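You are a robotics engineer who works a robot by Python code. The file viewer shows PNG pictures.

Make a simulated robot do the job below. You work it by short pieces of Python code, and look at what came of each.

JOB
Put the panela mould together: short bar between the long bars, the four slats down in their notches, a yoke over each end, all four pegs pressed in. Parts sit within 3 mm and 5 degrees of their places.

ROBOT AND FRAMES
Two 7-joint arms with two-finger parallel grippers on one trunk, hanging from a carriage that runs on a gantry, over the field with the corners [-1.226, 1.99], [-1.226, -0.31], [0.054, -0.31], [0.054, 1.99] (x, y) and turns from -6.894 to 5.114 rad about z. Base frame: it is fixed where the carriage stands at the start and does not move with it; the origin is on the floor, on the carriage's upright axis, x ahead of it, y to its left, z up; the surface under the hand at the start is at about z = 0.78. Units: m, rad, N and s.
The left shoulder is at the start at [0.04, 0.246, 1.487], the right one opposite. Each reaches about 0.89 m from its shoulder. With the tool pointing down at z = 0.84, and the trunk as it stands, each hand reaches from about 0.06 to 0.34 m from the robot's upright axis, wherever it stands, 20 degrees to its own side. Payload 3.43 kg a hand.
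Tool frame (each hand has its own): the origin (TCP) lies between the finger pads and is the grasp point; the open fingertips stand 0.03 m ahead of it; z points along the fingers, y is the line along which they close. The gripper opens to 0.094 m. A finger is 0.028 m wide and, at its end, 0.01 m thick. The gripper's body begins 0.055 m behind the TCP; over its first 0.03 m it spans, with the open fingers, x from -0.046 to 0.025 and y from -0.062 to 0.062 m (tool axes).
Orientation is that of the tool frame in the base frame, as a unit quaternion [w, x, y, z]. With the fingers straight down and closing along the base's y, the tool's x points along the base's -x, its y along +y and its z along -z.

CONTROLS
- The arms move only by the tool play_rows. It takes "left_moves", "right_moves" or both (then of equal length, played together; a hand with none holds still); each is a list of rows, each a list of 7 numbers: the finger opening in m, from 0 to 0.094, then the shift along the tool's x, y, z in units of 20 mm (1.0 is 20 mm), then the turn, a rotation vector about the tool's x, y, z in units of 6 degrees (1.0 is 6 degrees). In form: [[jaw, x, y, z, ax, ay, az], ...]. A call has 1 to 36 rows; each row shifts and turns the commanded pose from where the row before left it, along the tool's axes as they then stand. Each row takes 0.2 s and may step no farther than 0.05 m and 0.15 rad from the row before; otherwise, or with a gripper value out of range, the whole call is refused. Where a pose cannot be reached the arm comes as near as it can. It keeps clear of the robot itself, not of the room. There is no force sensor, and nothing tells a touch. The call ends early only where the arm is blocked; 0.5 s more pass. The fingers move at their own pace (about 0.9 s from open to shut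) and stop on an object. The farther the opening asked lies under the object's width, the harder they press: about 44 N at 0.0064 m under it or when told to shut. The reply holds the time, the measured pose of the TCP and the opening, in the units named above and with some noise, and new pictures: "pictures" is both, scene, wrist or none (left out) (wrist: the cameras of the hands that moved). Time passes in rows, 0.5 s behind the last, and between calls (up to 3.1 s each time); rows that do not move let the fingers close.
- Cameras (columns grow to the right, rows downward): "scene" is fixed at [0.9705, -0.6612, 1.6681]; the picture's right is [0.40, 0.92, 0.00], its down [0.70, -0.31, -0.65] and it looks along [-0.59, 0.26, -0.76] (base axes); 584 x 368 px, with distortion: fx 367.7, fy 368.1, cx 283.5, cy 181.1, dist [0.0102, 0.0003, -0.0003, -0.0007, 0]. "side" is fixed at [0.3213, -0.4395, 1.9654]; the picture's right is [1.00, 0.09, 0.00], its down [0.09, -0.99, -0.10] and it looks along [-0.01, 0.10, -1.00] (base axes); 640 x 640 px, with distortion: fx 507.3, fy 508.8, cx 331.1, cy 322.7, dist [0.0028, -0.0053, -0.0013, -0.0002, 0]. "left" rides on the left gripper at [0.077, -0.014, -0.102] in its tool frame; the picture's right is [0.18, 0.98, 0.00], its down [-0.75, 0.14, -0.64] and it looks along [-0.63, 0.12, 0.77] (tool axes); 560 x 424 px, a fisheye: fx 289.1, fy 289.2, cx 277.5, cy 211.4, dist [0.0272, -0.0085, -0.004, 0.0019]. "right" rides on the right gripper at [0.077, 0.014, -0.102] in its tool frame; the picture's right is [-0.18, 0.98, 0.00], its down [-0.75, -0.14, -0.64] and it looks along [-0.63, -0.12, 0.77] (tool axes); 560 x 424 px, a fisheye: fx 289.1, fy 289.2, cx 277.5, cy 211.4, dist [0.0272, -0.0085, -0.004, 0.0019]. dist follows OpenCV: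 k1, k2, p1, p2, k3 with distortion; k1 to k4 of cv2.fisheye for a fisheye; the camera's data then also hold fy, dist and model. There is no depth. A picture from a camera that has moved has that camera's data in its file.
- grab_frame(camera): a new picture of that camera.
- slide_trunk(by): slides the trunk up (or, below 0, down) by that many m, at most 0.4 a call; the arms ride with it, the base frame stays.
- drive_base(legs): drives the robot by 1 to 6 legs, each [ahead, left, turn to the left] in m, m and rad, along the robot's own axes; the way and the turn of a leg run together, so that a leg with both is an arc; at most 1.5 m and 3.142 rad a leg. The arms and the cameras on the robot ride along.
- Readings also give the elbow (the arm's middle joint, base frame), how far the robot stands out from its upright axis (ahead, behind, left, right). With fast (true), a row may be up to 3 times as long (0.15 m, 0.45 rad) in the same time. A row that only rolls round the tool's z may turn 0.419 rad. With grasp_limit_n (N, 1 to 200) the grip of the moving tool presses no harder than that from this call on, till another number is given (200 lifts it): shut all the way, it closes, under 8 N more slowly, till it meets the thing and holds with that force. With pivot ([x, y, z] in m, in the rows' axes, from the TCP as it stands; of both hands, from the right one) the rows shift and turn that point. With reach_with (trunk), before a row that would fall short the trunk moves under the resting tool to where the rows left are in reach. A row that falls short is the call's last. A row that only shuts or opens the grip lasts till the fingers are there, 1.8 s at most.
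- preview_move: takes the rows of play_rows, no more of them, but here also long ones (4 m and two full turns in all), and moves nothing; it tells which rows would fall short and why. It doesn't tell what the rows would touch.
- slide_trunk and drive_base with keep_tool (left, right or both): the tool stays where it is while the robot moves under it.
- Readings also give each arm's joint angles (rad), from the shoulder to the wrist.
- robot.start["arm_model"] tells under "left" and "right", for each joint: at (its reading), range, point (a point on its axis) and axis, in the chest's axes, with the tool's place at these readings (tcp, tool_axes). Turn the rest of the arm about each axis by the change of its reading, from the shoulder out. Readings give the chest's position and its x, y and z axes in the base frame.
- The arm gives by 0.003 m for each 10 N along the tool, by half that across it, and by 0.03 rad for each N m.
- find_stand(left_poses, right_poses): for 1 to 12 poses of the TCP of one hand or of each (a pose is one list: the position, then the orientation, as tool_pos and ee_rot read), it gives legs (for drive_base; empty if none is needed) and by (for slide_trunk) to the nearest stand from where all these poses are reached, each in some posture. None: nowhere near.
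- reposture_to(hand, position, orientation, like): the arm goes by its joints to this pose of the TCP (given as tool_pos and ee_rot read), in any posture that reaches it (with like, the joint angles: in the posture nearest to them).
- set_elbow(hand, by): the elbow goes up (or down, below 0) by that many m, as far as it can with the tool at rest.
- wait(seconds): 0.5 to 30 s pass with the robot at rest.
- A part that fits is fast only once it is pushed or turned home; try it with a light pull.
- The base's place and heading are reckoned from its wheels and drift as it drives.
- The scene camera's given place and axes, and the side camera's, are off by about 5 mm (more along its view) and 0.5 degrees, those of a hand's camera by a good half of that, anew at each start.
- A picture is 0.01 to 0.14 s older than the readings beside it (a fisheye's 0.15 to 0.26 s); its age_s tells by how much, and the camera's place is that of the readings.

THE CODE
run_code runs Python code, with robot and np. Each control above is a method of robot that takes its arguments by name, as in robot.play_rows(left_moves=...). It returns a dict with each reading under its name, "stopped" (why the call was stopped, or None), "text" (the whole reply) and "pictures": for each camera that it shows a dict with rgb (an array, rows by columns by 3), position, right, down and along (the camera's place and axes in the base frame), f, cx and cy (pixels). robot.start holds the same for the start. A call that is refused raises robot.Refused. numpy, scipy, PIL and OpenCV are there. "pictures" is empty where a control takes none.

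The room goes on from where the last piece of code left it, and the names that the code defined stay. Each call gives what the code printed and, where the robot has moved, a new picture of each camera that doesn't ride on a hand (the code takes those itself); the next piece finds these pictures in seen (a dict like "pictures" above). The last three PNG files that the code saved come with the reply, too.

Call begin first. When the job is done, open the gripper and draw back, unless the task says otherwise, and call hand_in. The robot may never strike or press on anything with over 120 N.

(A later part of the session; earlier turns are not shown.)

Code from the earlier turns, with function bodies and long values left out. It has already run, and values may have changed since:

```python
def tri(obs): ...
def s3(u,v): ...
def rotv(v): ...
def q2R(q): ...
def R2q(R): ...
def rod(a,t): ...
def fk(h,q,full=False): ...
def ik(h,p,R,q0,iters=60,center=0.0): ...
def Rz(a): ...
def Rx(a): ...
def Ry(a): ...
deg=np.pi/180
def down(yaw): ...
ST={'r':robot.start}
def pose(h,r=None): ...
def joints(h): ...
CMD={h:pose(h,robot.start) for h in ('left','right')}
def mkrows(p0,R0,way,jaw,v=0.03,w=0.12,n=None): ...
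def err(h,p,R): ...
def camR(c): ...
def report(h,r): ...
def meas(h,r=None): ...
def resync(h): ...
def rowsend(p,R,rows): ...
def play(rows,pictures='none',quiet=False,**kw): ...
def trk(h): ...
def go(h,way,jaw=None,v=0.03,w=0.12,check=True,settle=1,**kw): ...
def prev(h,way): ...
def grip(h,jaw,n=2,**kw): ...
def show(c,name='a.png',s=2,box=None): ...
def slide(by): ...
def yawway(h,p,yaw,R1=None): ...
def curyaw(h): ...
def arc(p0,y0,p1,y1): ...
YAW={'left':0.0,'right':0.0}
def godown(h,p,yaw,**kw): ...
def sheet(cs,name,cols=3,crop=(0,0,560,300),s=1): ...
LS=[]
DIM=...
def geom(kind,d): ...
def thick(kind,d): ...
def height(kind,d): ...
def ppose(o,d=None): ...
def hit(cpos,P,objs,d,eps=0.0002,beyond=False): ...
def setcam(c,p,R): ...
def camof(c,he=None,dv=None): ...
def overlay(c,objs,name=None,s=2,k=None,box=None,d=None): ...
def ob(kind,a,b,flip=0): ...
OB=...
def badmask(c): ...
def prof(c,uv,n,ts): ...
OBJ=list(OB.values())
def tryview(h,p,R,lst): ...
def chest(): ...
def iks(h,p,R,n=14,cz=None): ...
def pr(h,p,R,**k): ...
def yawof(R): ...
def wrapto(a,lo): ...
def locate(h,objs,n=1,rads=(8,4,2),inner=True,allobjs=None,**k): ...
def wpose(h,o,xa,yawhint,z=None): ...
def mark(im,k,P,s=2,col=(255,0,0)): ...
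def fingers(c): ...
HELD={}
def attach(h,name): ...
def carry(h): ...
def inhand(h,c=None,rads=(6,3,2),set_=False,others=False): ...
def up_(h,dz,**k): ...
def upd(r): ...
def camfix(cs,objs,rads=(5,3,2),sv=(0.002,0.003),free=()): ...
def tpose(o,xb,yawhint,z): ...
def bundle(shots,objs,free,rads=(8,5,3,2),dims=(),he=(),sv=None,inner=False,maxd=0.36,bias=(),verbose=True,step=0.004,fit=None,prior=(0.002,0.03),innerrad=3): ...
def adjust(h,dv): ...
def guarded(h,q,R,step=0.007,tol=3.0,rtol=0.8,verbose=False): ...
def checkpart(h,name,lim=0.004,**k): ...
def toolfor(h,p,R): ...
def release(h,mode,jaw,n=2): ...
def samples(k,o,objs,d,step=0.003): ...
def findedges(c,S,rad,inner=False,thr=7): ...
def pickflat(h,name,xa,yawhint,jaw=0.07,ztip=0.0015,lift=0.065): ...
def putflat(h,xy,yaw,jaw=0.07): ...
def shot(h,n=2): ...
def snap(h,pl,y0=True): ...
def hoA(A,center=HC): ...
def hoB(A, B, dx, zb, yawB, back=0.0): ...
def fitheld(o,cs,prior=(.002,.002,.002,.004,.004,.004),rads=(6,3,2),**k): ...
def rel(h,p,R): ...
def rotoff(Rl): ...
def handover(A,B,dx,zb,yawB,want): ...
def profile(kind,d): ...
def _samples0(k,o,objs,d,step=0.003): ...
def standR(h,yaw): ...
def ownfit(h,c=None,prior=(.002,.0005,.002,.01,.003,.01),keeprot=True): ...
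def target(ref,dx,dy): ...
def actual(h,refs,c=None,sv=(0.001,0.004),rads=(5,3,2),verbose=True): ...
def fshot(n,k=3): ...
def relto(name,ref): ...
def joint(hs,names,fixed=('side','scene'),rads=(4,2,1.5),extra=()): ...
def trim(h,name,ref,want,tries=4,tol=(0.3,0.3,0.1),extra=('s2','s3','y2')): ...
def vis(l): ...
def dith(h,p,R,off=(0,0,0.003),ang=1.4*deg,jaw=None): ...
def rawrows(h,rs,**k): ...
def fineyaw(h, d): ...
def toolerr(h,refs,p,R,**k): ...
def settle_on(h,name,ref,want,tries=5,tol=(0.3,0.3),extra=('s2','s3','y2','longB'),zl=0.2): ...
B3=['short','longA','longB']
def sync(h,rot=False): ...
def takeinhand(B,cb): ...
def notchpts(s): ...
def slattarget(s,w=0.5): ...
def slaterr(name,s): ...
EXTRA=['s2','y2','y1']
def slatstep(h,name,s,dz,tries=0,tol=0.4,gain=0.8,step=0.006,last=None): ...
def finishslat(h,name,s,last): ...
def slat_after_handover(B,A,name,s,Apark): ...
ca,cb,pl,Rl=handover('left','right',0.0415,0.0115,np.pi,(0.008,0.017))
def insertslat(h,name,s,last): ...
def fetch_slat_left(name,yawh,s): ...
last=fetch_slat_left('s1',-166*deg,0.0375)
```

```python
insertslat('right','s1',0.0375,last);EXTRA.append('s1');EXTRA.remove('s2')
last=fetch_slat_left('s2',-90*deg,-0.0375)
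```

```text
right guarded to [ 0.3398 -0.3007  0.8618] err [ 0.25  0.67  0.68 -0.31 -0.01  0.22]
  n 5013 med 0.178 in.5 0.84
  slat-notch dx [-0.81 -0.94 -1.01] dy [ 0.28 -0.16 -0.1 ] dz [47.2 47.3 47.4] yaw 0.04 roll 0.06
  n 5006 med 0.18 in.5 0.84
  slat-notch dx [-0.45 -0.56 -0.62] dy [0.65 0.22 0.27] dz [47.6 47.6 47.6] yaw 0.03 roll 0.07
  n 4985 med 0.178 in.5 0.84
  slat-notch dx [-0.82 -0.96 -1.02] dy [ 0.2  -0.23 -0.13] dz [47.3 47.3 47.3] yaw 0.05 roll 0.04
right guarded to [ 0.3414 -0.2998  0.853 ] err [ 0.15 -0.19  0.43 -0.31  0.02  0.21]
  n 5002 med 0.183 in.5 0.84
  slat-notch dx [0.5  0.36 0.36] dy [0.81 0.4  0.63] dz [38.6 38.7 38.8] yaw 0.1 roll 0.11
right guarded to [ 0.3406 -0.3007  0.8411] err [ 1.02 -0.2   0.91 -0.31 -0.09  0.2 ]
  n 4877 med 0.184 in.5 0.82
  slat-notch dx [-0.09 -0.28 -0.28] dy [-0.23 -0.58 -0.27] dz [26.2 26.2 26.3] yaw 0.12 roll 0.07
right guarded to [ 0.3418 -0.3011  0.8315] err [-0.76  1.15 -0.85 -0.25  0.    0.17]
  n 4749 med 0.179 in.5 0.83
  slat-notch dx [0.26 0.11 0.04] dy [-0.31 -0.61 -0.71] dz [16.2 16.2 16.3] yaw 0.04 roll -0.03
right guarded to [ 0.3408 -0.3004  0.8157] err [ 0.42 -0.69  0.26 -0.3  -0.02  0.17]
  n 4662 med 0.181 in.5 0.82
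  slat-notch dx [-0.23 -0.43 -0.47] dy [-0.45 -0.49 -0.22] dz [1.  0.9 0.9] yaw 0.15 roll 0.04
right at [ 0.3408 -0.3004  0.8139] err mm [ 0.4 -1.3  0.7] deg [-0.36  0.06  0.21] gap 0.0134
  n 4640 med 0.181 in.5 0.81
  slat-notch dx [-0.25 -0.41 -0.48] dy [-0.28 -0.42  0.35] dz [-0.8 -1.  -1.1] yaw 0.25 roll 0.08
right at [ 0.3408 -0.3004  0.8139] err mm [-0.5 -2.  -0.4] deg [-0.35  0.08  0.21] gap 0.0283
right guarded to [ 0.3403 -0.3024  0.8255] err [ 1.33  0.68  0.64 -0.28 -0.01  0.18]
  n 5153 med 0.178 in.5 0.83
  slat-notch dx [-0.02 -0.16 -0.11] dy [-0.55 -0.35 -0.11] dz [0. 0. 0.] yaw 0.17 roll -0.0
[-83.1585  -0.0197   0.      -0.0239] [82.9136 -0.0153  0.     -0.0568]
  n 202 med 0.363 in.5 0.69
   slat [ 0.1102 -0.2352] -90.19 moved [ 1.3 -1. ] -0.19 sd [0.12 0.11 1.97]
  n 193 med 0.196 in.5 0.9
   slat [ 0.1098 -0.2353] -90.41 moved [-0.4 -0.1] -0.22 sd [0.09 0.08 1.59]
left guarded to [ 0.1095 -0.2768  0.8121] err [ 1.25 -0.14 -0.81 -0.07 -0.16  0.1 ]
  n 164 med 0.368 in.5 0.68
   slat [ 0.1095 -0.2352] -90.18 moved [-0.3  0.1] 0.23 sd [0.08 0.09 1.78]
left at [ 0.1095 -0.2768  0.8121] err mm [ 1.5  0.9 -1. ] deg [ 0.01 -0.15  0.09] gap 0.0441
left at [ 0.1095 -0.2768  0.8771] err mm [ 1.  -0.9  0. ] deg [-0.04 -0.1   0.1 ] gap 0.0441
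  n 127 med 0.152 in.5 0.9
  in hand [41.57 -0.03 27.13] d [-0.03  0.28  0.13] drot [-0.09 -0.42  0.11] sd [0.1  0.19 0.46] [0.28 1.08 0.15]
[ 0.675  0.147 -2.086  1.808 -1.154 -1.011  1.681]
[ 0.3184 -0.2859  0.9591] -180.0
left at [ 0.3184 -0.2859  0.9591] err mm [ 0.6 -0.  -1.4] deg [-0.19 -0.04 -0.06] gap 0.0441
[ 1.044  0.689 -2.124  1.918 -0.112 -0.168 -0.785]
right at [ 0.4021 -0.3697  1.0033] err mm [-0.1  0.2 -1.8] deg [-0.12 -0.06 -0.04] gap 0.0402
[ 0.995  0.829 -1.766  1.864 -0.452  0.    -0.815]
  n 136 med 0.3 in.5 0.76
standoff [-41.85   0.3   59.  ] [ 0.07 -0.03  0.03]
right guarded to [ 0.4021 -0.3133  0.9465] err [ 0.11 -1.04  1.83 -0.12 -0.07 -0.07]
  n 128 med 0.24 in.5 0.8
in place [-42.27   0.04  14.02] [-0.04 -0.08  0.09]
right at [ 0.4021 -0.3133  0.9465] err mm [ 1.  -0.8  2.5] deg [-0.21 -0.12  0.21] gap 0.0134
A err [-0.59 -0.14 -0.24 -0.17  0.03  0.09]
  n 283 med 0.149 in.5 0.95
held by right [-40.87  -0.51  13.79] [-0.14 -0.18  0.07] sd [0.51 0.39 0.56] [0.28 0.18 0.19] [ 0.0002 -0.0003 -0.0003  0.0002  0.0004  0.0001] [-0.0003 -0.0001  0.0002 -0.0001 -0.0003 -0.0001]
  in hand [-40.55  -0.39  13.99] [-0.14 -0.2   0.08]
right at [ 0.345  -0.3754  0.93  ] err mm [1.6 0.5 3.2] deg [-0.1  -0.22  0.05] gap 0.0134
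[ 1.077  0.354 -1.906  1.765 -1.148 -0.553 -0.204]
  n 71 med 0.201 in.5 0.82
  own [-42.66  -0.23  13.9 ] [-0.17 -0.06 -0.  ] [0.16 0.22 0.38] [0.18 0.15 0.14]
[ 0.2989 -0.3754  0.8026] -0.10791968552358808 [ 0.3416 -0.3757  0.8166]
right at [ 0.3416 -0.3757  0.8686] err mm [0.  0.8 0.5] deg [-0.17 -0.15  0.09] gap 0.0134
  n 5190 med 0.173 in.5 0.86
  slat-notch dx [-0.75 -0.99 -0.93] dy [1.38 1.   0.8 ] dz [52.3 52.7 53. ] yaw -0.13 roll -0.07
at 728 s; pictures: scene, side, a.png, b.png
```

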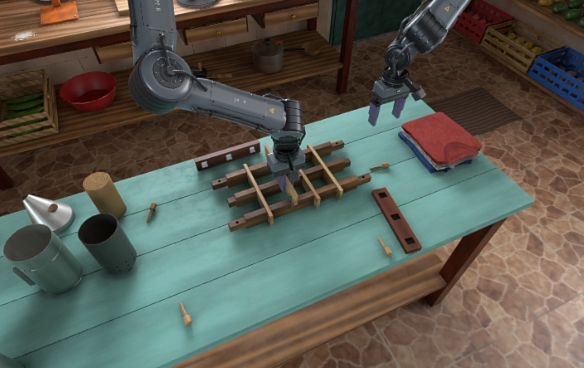

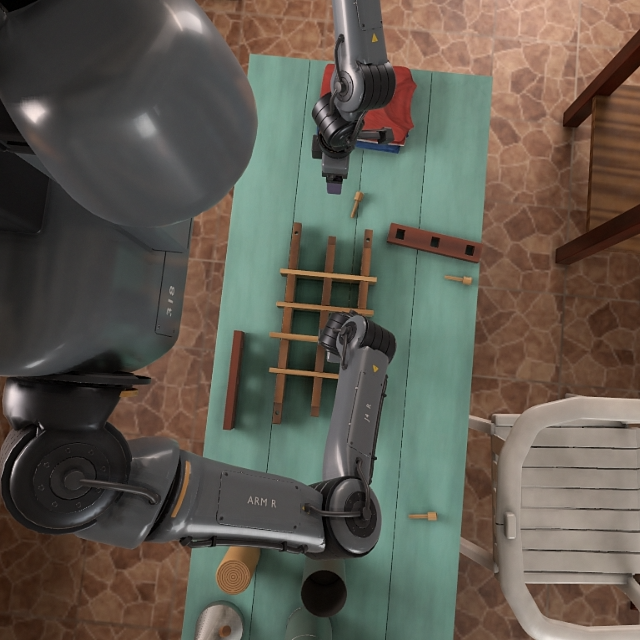

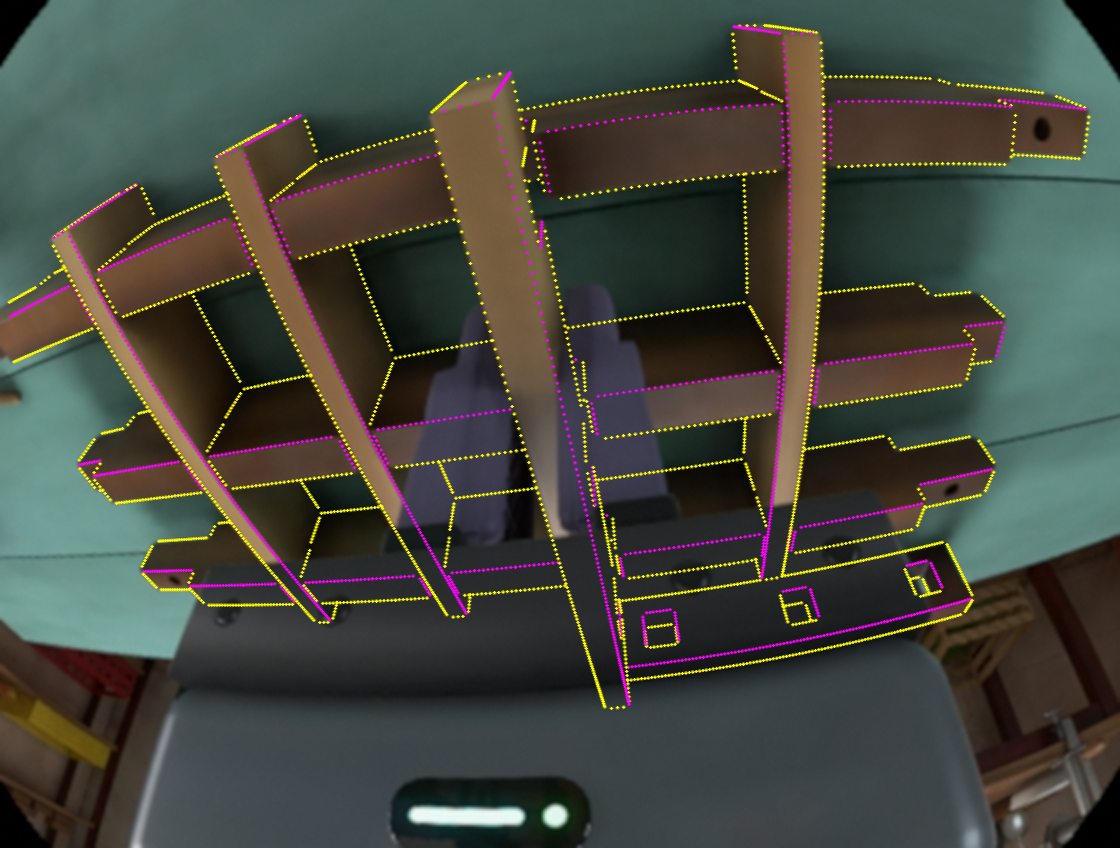

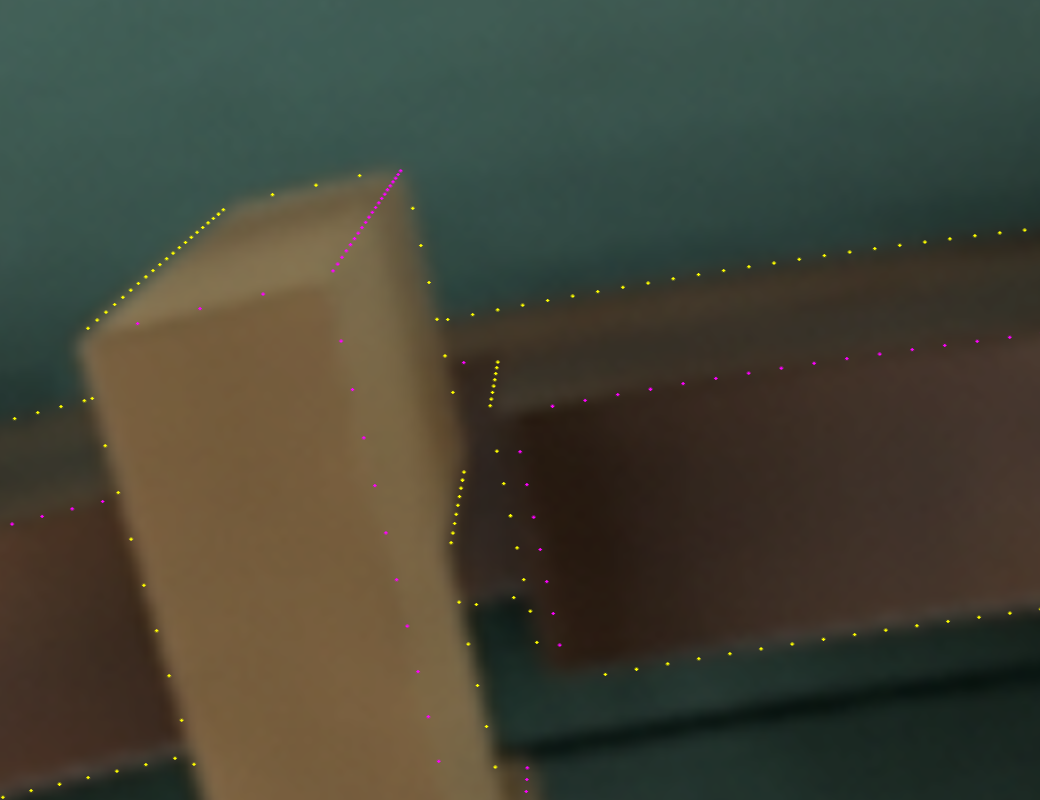

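```python
insertslat('right','s2',-0.0375,last);EXTRA.append('s2')
cs=[shot('right')]
godown('right',(0.36,-0.52,0.89),np.pi,quiet=True);sync('right');cs.append(shot('right'))
godown('right',(0.30,-0.58,0.88),90*deg,quiet=True);sync('right');cs.append(shot('right'))
godown('right',(0.30,-0.66,0.96),90*deg,quiet=True)
godown('left',(0.42,-0.28,0.9),-180*deg,quiet=True);sync('left');cs.append(shot('left'))
godown('left',(0.30,-0.14,0.88),-90*deg,quiet=True);sync('left');cs.append(shot('left'))
godown('left',(0.30,-0.02,0.96),-90*deg,quiet=True)
cs+=[fshot('side'),fshot('scene')]
SL=['s4','s2','s1','s3']
def to6(o):
    p,R=ppose(o);return dict(kind=o['kind'],mode='free',v=np.r_[p,0,0,0],R0=R)
tmp={k:to6(OB[k]) for k in SL};oo=[OB[k] for k in OB if k not in SL]+list(tmp.values())
bundle(cs,oo,[OB[k] for k in B3+['y1']]+list(tmp.values()),fit=oo,rads=(4,2,1.5),sv=(0.001,0.004),inner=True,step=0.004,dims=('Ht',))
p0,a0=target('short',0,0);print(p0,a0/deg,DIM['Ht'],relto('longA','short'),relto('longB','short'))
for k in SL:
    p,R=ppose(tmp[k]);print(k,np.round((p-p0)*1000,2),np.round(tmp[k]['v'][3:]/deg,2));OB[k]['v']=np.array([p[0],p[1],np.arctan2(R[1,0],R[0,0])])
show(cs[3],'a.png');show(cs[4],'b.png')
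```

```text
right guarded to [ 0.3417 -0.3767  0.8635] err [-0.51  1.48  0.23 -0.14 -0.15  0.11]
  n 5138 med 0.172 in.5 0.86
  slat-notch dx [-0.47 -0.67 -0.63] dy [0.59 0.24 0.13] dz [47.  47.3 47.7] yaw -0.09 roll -0.08
  n 5147 med 0.174 in.5 0.86
  slat-notch dx [-0.59 -0.8  -0.76] dy [-0.65 -0.91 -1.07] dz [47.  47.3 47.6] yaw -0.08 roll -0.1
  n 5129 med 0.17 in.5 0.86
  slat-notch dx [0.94 0.72 0.76] dy [-0.22 -0.52 -0.66] dz [46.9 47.1 47.4] yaw -0.1 roll -0.09
right guarded to [ 0.3432 -0.3768  0.8545] err [-1.25  1.85  1.62 -0.22 -0.22  0.13]
  n 5023 med 0.175 in.5 0.85
  slat-notch dx [-0.16 -0.36 -0.18] dy [ 1.13  0.84 -0.36] dz [38.6 38.9 39.3] yaw -0.27 roll -0.0
right guarded to [ 0.3422 -0.375   0.8433] err [-1.43 -0.41 -1.05 -0.17 -0.12  0.15]
  n 4949 med 0.172 in.5 0.86
  slat-notch dx [-0.99 -1.25 -1.2 ] dy [0.52 0.23 0.07] dz [26.4 26.7 27. ] yaw -0.1 roll -0.11
right guarded to [ 0.3418 -0.3759  0.8313] err [ 0.86 -0.27  0.97 -0.22 -0.15  0.12]
  n 4880 med 0.174 in.5 0.86
  slat-notch dx [0.46 0.17 0.25] dy [0.64 0.26 0.01] dz [14.9 15.3 15.6] yaw -0.14 roll -0.01
right guarded to [ 0.3428 -0.3759  0.8184] err [-0.36 -0.32 -0.73 -0.19 -0.12  0.2 ]
  n 4801 med 0.174 in.5 0.85
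  slat-notch dx [0.58 0.33 0.47] dy [0.95 0.41 0.01] dz [1.5 1.8 2. ] yaw -0.25 roll -0.15
right at [ 0.3428 -0.3759  0.8158] err mm [ 0.8 -0.5  0.4] deg [-0.23 -0.11  0.11] gap 0.0134
  n 4798 med 0.175 in.5 0.85
  slat-notch dx [0.4  0.18 0.37] dy [0.77 0.27 0.05] dz [-0.9 -0.7 -0.4] yaw -0.2 roll -0.11
right at [ 0.3428 -0.3759  0.8158] err mm [-0.  -0.   0.2] deg [-0.17 -0.06  0.1 ] gap 0.0282
right guarded to [ 0.3428 -0.3759  0.828 ] err [ 0.05 -0.09 -0.9  -0.18 -0.09  0.13]
  n 5317 med 0.168 in.5 0.86
  slat-notch dx [0.16 0.12 0.24] dy [ 0.22 -0.03 -0.08] dz [0. 0. 0.] yaw -0.09 roll 0.0
[-83.0496  -0.1361   0.       0.0148] [82.9071 -0.063   0.     -0.0467]
  n 6440 med 0.158 in.5 0.88
[ 0.2994 -0.3379  0.8026] 89.95053391803121 0.022754609167148557 [-82.9261  -0.1509   0.      -0.0806] [82.9528  0.1346  0.     -0.0256]
s4 [  -0.26 -112.43   -0.  ] [0.11 0.09 0.02]
s2 [  0.11 -37.13  -0.35] [ 0.85  0.01 -0.  ]
s1 [-0.32 37.46 -0.33] [ 0.32 -0.16 -0.1 ]
s3 [  0.35 112.72   0.22] [ 0.45  0.1  -0.16]
at 766 s; pictures: scene, side, a.png, b.png
```

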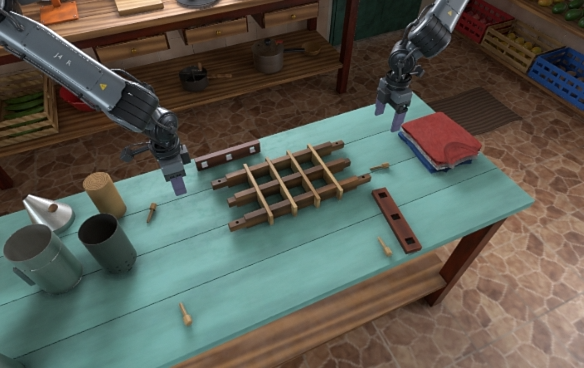

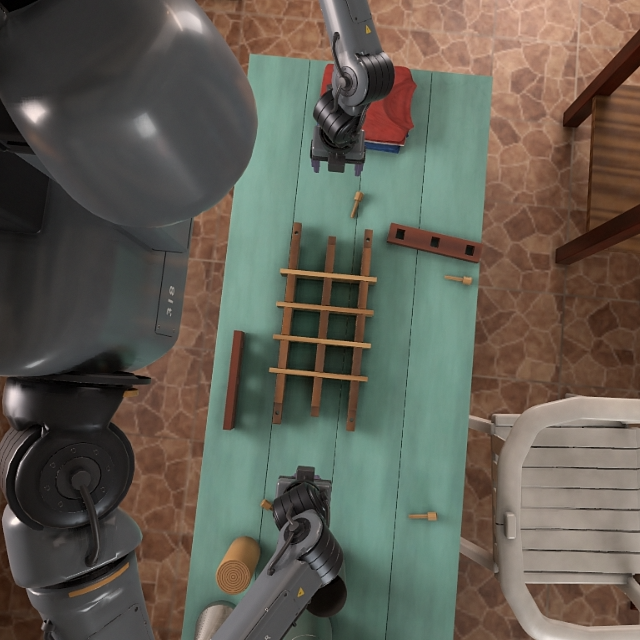

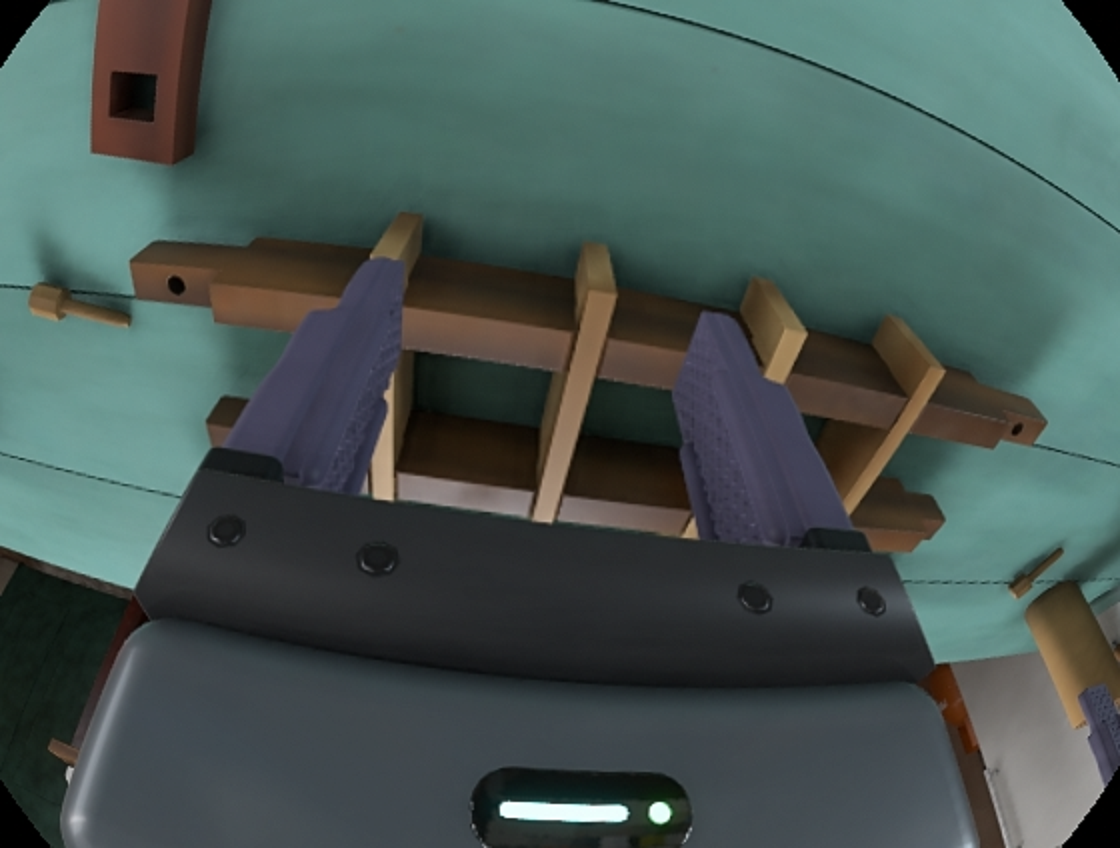

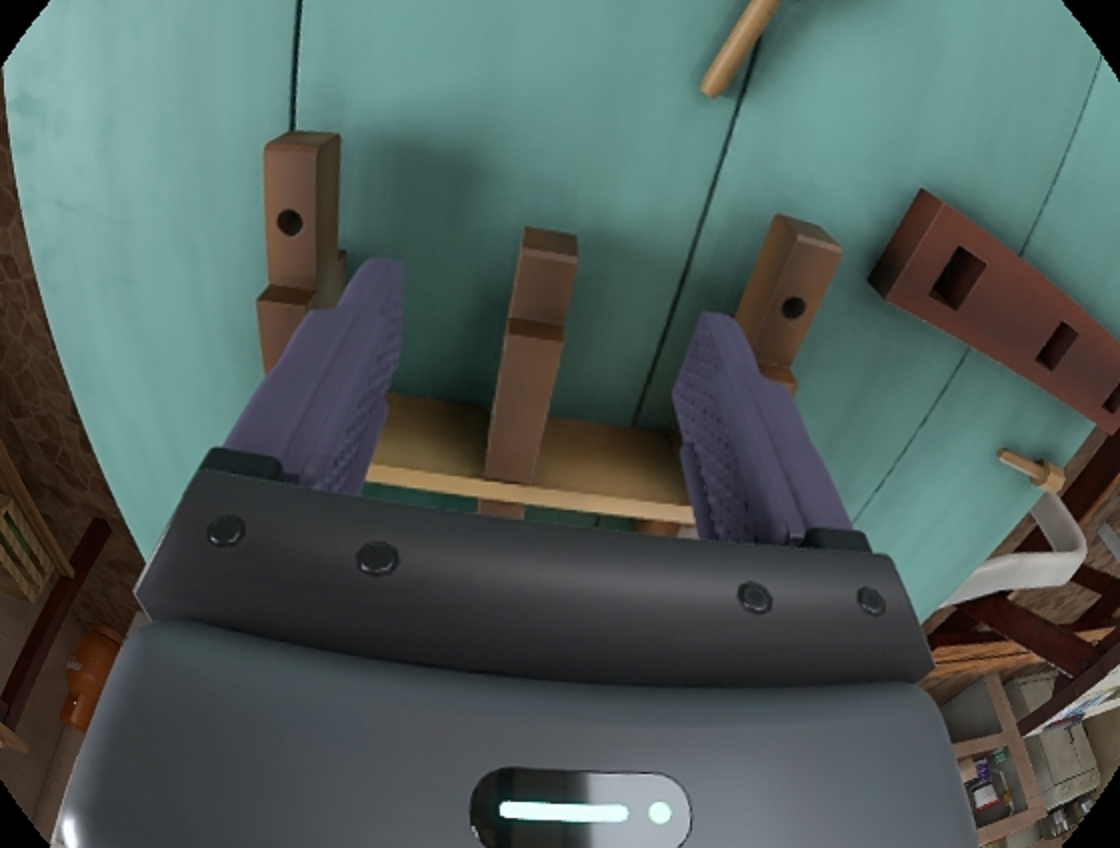

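```python
show(LS[8],'a.png',12,(150,55,230,125))
show(cs[4],'b.png',6,(120,50,310,180))
show(LS[3],'c.png',10,(230,80,350,160))
```

```text
at 766 s; pictures: a.png, b.png, c.png
```

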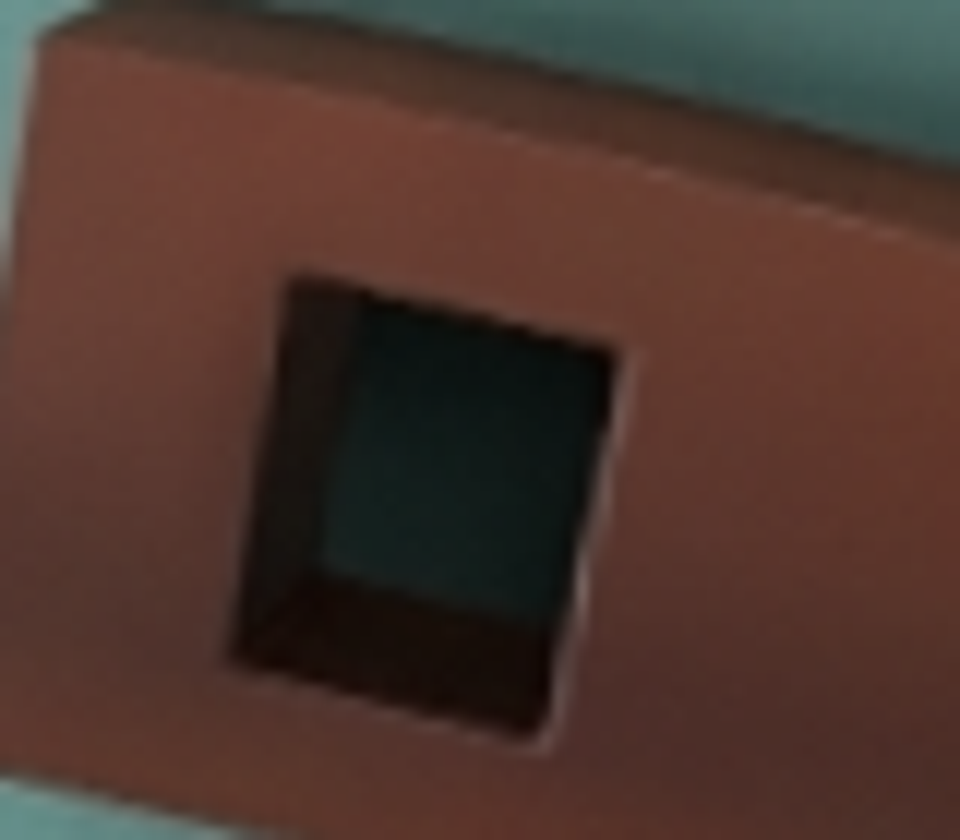

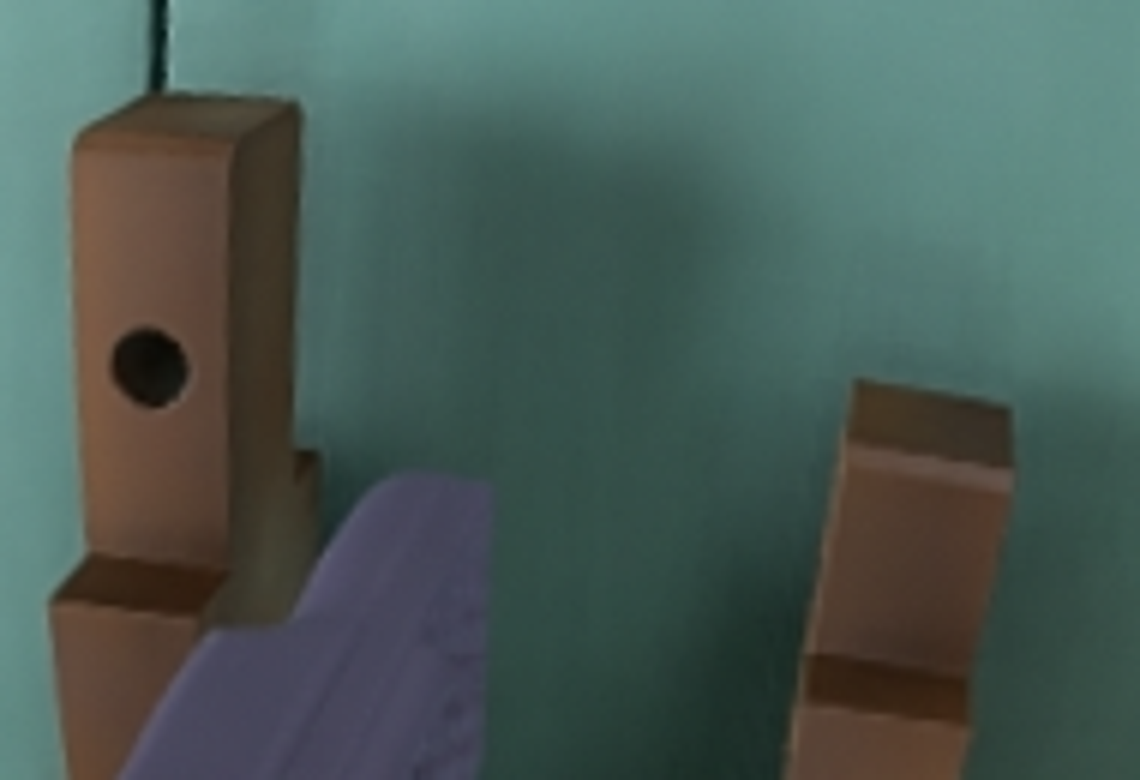

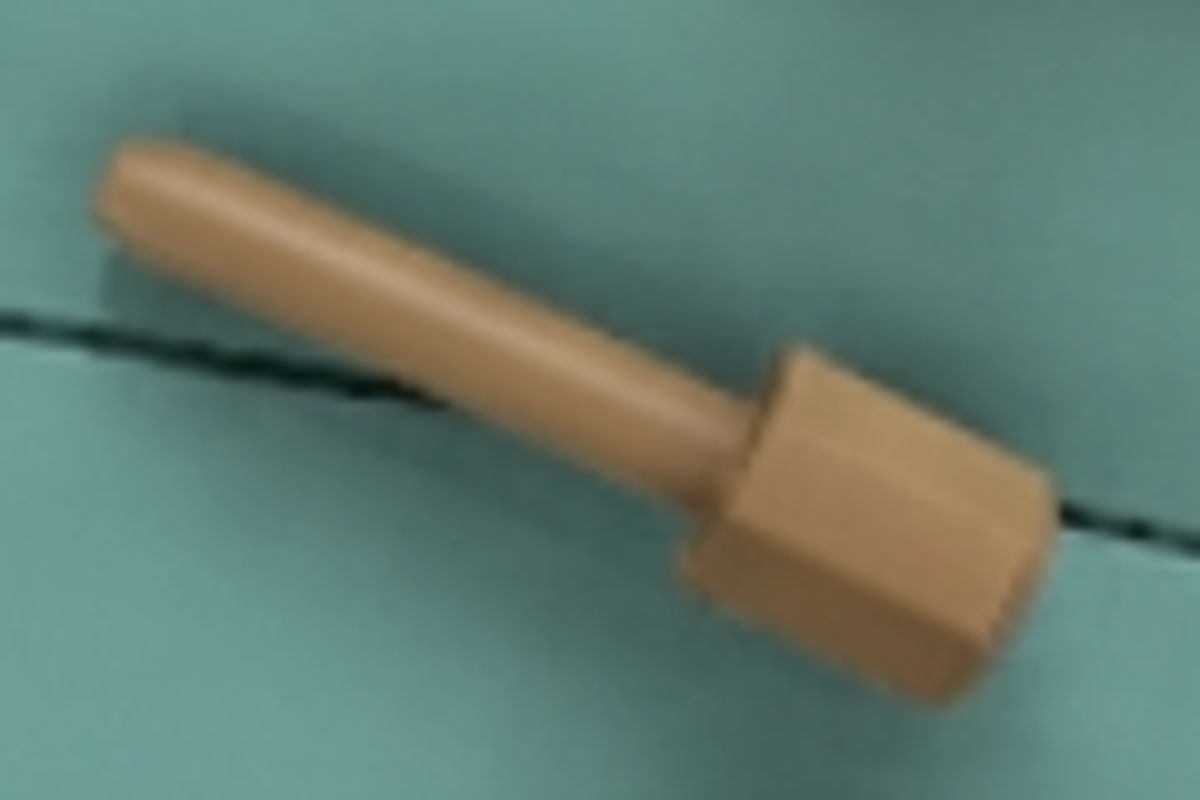

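```python
EXTRA=['y2']+SL
def grab_standing(h,name,xb,yawh,ztip=0.004):
    o=OB[name];zg=DIM['z0']+0.03+ztip
    q,a=tpose(o,xb,yawh,0.872);godown(h,np.r_[q[:2],max(0.9,CMD[h][0][2])],a,jaw=0.045,quiet=True);godown(h,q,a,quiet=True);sync(h);checkpart(h,name)
    q,a=tpose(o,xb,yawh,0.86);go(h,(q,down(a)),quiet=True);checkpart(h,name)
    q,a=tpose(o,xb,yawh,zg);guarded(h,q,down(a),step=0.012)
    for i in range(5):
        c=checkpart(h,name);pl,Rl=rel(h,*ppose(o));print('  rel',np.round(pl*1000,2),rotoff(Rl))
        if abs(pl[1])<0.0004:break
        p,R=CMD[h];p=p+R[:,1]*pl[1]*0.7;go(h,(p+[0,0,0.003],R),quiet=True);go(h,(p,R),quiet=True)
    r=grip(h,0.0);attach(h,name);HELD[h]['R']=np.round(HELD[h]['R']);HELD[h]['p'][1]=0
    if not 0.016<r[h+'_finger_gap']<0.025:raise RuntimeError('bad grip')
    up_(h,0.012,v=0.006,quiet=True);up_(h,0.06,v=0.02,quiet=True);sync(h)
    return ownfit(h,prior=(.0015,.0005,.0007,.015,.015,.01))
print(OB['y1']['v'])
xb=-0.0415*np.sign(np.sin(OB['y1']['v'][2]))
c=grab_standing('right','y1',xb,90*deg);overlay(c,OBJ,'a.png');overlay(c,OBJ,'b.png',8,box=(175,5,335,125))
```

```text
[ 0.1093 -0.4802  1.5715]
  n 124 med 1.414 in.5 0.18
   yoke [ 0.1092 -0.4776] 89.87 moved [-0.1  2.7] -0.17 sd [0.13 0.33 2.35]
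  n 104 med 1.396 in.5 0.25
   yoke [ 0.1096 -0.4783] 89.62 moved [ 0.4 -0.7] -0.26 sd [0.14 0.22 2.25]
right guarded to [ 0.1093 -0.5198  0.8141] err [-0.53 -0.62  0.93 -0.12 -0.01  0.3 ]
  n 82 med 0.66 in.5 0.45
   yoke [ 0.1098 -0.4794] 90.37 moved [ 0.2 -1.1] 0.75 sd [0.19 0.14 2.54]
  rel [-40.43  -0.25  11.5 ] [ 0.    0.   -0.75]
right at [ 0.1093 -0.5198  0.8141] err mm [-0.1 -0.5  1. ] deg [-0.11 -0.03  0.25] gap 0.0221
  n 58 med 0.037 in.5 0.9
  own [-40.42  -0.11  11.5 ] [ 0.74 -0.01  0.17] [0.23 0.27 0.6 ] [0.49 0.25 0.18]
at 778 s; pictures: scene, side, a.png, b.png
```

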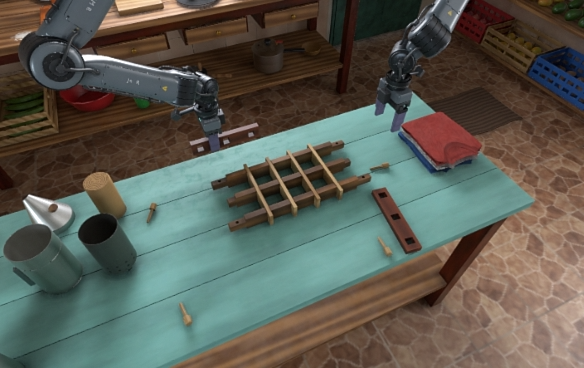

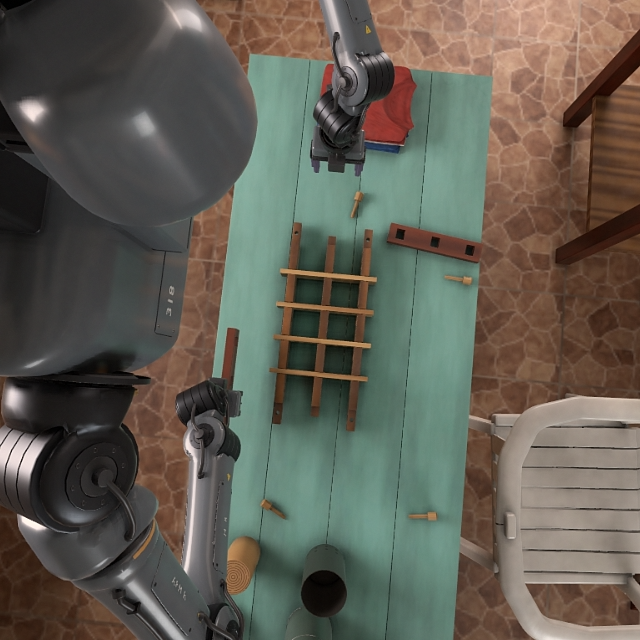

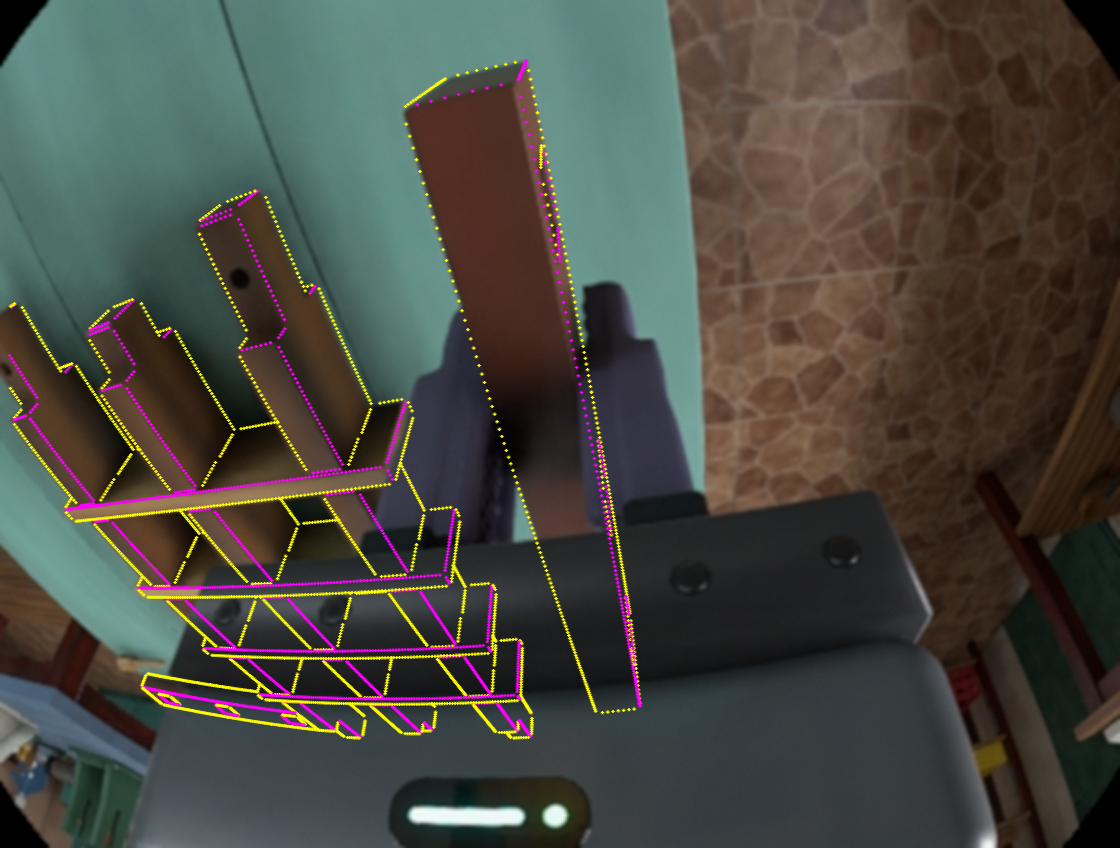

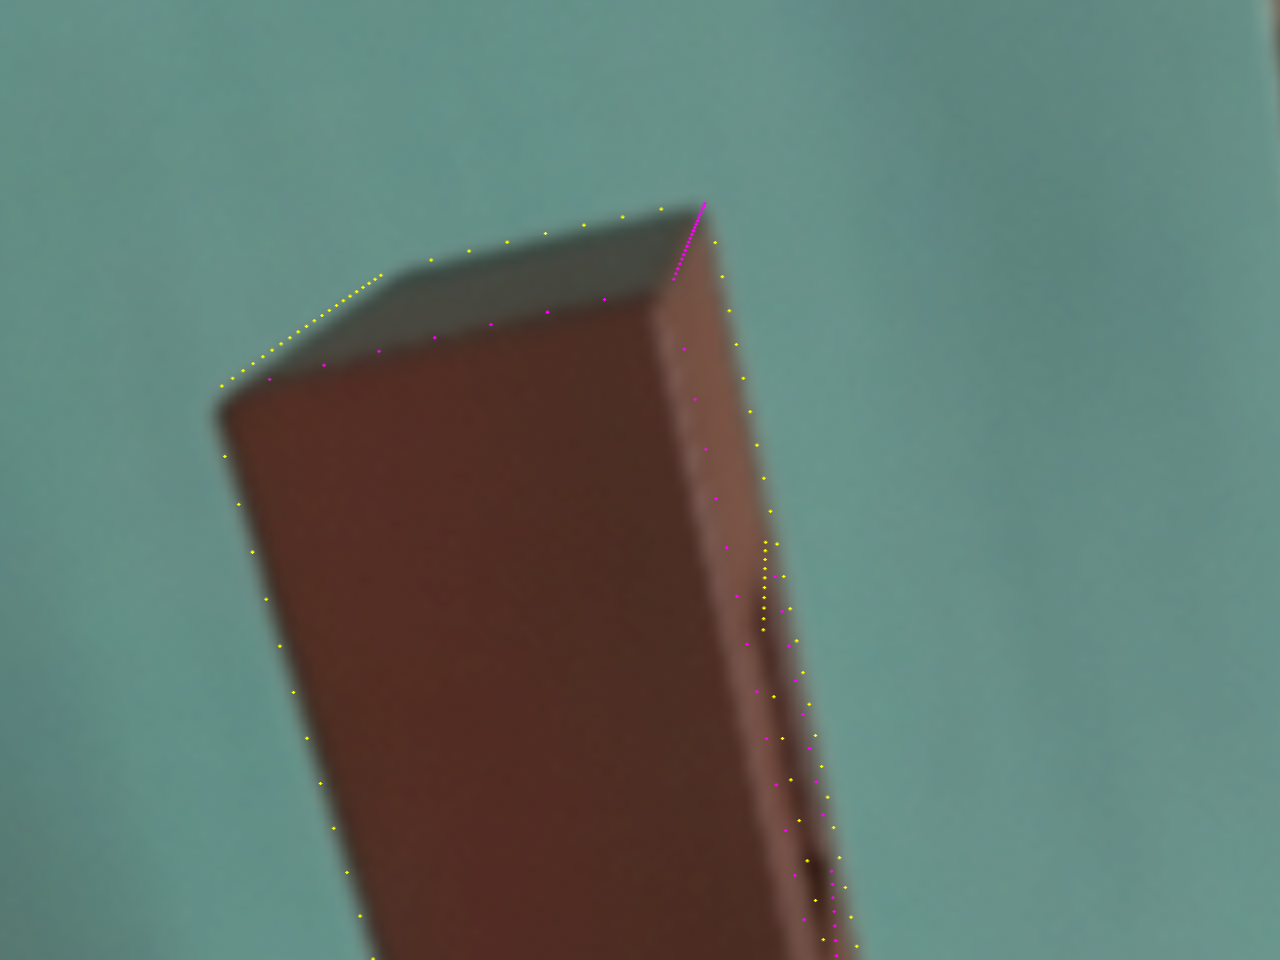

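```python
HELD['right']['R']=np.round(HELD['right']['R']);HELD['right']['p'][1]=0
def frame():
    P=[ppose(OB[k])[0] for k in B3];a=np.mean([target(k,0,0)[1] for k in B3]);ey=np.array([np.cos(a),np.sin(a),0]);return np.mean(P,0),np.array([ey[1],-ey[0],0]),ey,a-np.pi/2
def yokeerr(name,sg):
    p,R=ppose(OB[name]);X=R[:,0]*np.sign(R[0,0]);m,ex,ey,a=frame();out=[]
    for k,t,L in(('longA',-.083,DIM['Ll']),('short',0,DIM['Ls']),('longB',.083,DIM['Ll'])):
        pb,Rb=ppose(OB[k]);u=Rb[:,0]*np.sign(Rb[1,0])*sg;hpt=p+t*X;s=(hpt-pb)@u;d=hpt-(pb+min(s,L)*u);out.append([d@ex,s-0.009-DIM['Lb'],d[2]])
    E=np.array(out)*1000;yw=(np.arctan2(X[1],X[0])-a)/deg
    print('  yoke dx',np.round(E[:,0],2),'gap',np.round(E[:,1],2),'dz',np.round(E[:,2],2),'yaw',round(yw,2),'roll',round(R[1,2]/deg,2),'frame',np.round(m[:2]*1000,1),round(a/deg,2));return E,yw
m,ex,ey,a=frame()
godown('right',(0.2,-0.60,0.90),120*deg,v=0.02,quiet=True);godown('right',(0.34,-0.60,0.88),np.pi,v=0.02,w=0.1,quiet=True);sync('right')
q,Rt=toolfor('right',m-ey*(DIM['Ll']+0.009+0.008),standR('right',a))
go('right',(q+[0,0,0.02],Rt),v=0.015,quiet=True);sync('right');guarded('right',q+[0,0,0.003],Rt,step=0.01);print(joints('right'))
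print(prev('left',(np.array([0.24,-0.44,0.88]),down(-80*deg))))
godown('left',(0.26,-0.3,0.92),-80*deg,jaw=0.094,quiet=True);godown('left',(0.24,-0.43,0.88),-80*deg,quiet=True);sync('left')
cs=joint(['right','left'],['y1']+B3+SL,extra=['y2']);E,yw=yokeerr('y1',-1);overlay(cs[0],OBJ,'a.png');overlay(cs[1],OBJ,'b.png');print([np.round(c['dv'],4) for c in cs])
```

```text
right guarded to [ 0.3394 -0.5852  0.8171] err [ 0.03  1.7   0.49 -0.05  0.17  0.21]
[ 0.998  0.735 -2.173  1.578 -0.565 -0.417 -0.822]
every row is in reach
  n 4917 med 0.18 in.5 0.84
  yoke dx [-0.69 -0.47 -0.67] gap [55.58 55.26 55.38] dz [2.92 2.68 2.43] yaw 0.04 roll -0.16 frame [ 299.3 -337.9] -0.11
[array([ 0.0003,  0.    ,  0.0011, -0.0005,  0.0016,  0.002 ]), array([-0.0006,  0.0011,  0.0004,  0.0021, -0.0014,  0.0044]), array([-0.0001, -0.    ,  0.0001, -0.    ,  0.0002, -0.001 ]), array([ 0.0006, -0.0004,  0.0005, -0.0004,  0.0002,  0.0001])]
at 790 s; pictures: scene, side, a.png, b.png
```

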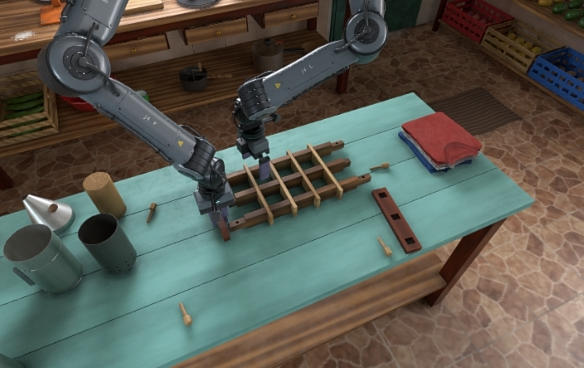

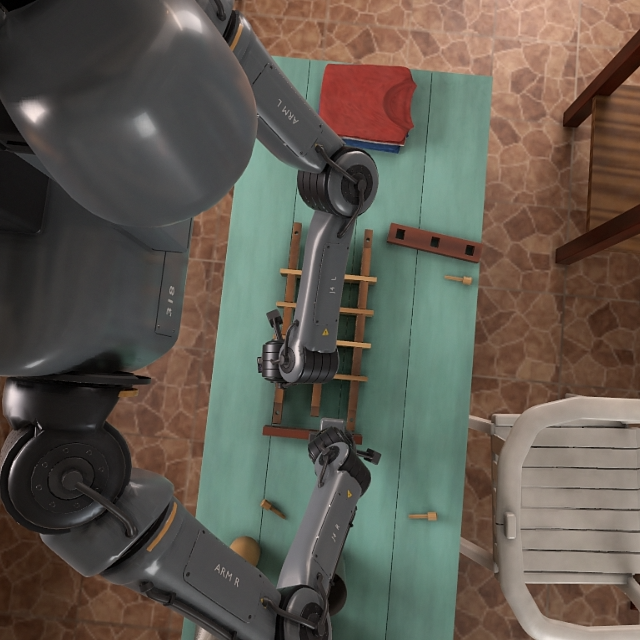

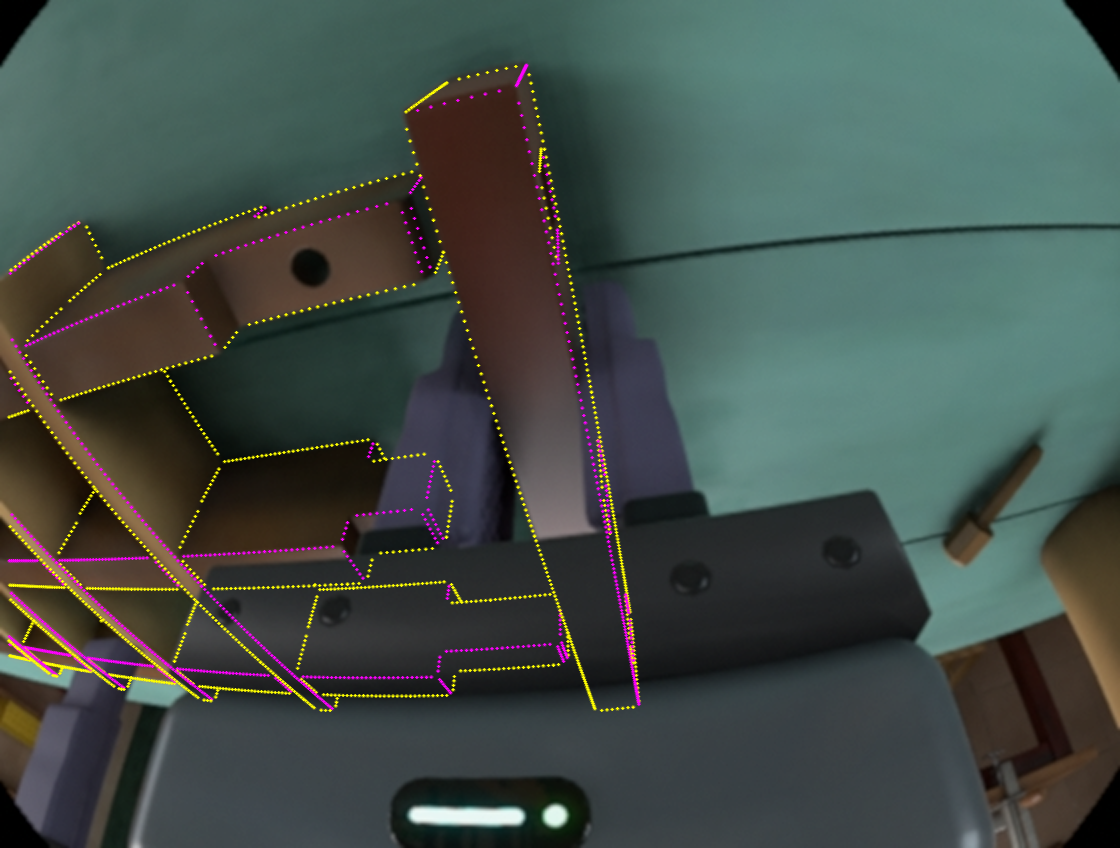

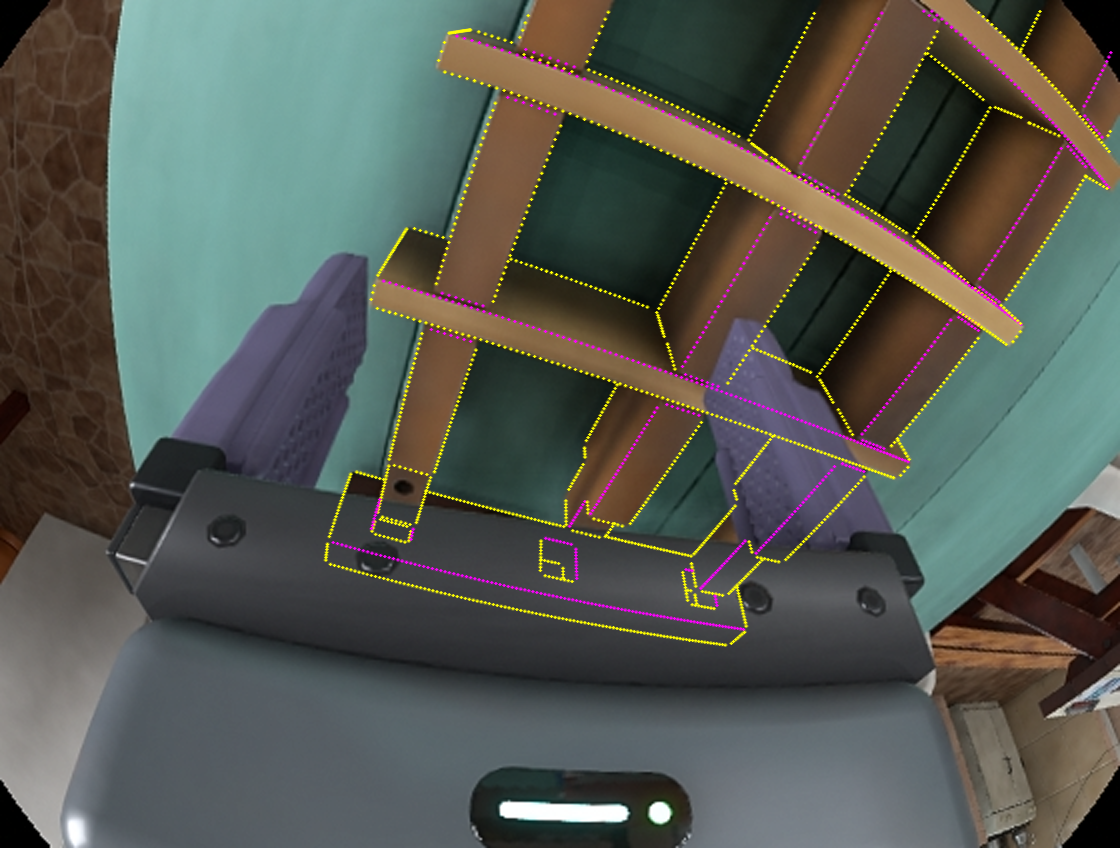

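```python
go('left',(np.array([0.235,-0.475,0.885]),Rx(-30*deg)@down(-80*deg)),v=0.015);sync('left');print(joints('left'))
ownfit('right',prior=(.0015,.0005,.0005,.005,.01,.01))
cs=joint(['right','left'],['y1']+B3+SL,extra=['y2']);E,yw=yokeerr('y1',-1);overlay(cs[1],OBJ,'a.png');overlay(cs[1],OBJ,'b.png',6,box=(160,60,380,210));print([np.round(c['dv'],4) for c in cs])
```

```text
left at [ 0.235 -0.475  0.885] err mm [0.6 2.1 1.6] deg [-0.23 -0.15  0.25] gap 0.0941
[ 0.824  0.026 -2.053  1.524 -0.387 -0.572  1.265]
  n 61 med 0.37 in.5 0.77
  own [-41.14  -0.08  11.64] [ 0.19 -0.96 -0.09] [0.14 0.25 0.44] [0.19 0.24 0.16]
  n 4929 med 0.177 in.5 0.85
  yoke dx [-0.27 -0.37 -0.33] gap [54.69 54.85 55.32] dz [3.91 2.84 1.76] yaw 0.02 roll -0.28 frame [ 299.3 -338. ] -0.13
[array([0.0001, 0.0002, 0.0008, 0.0005, 0.001 , 0.0015]), array([-0.0001,  0.001 ,  0.0005,  0.0002, -0.0018,  0.0036]), array([-0.0001, -0.    ,  0.0003, -0.0001,  0.0002, -0.0009]), array([ 0.0004, -0.0003,  0.0004, -0.0004,  0.0001,  0.0001])]
at 793 s; pictures: scene, side, a.png, b.png
```

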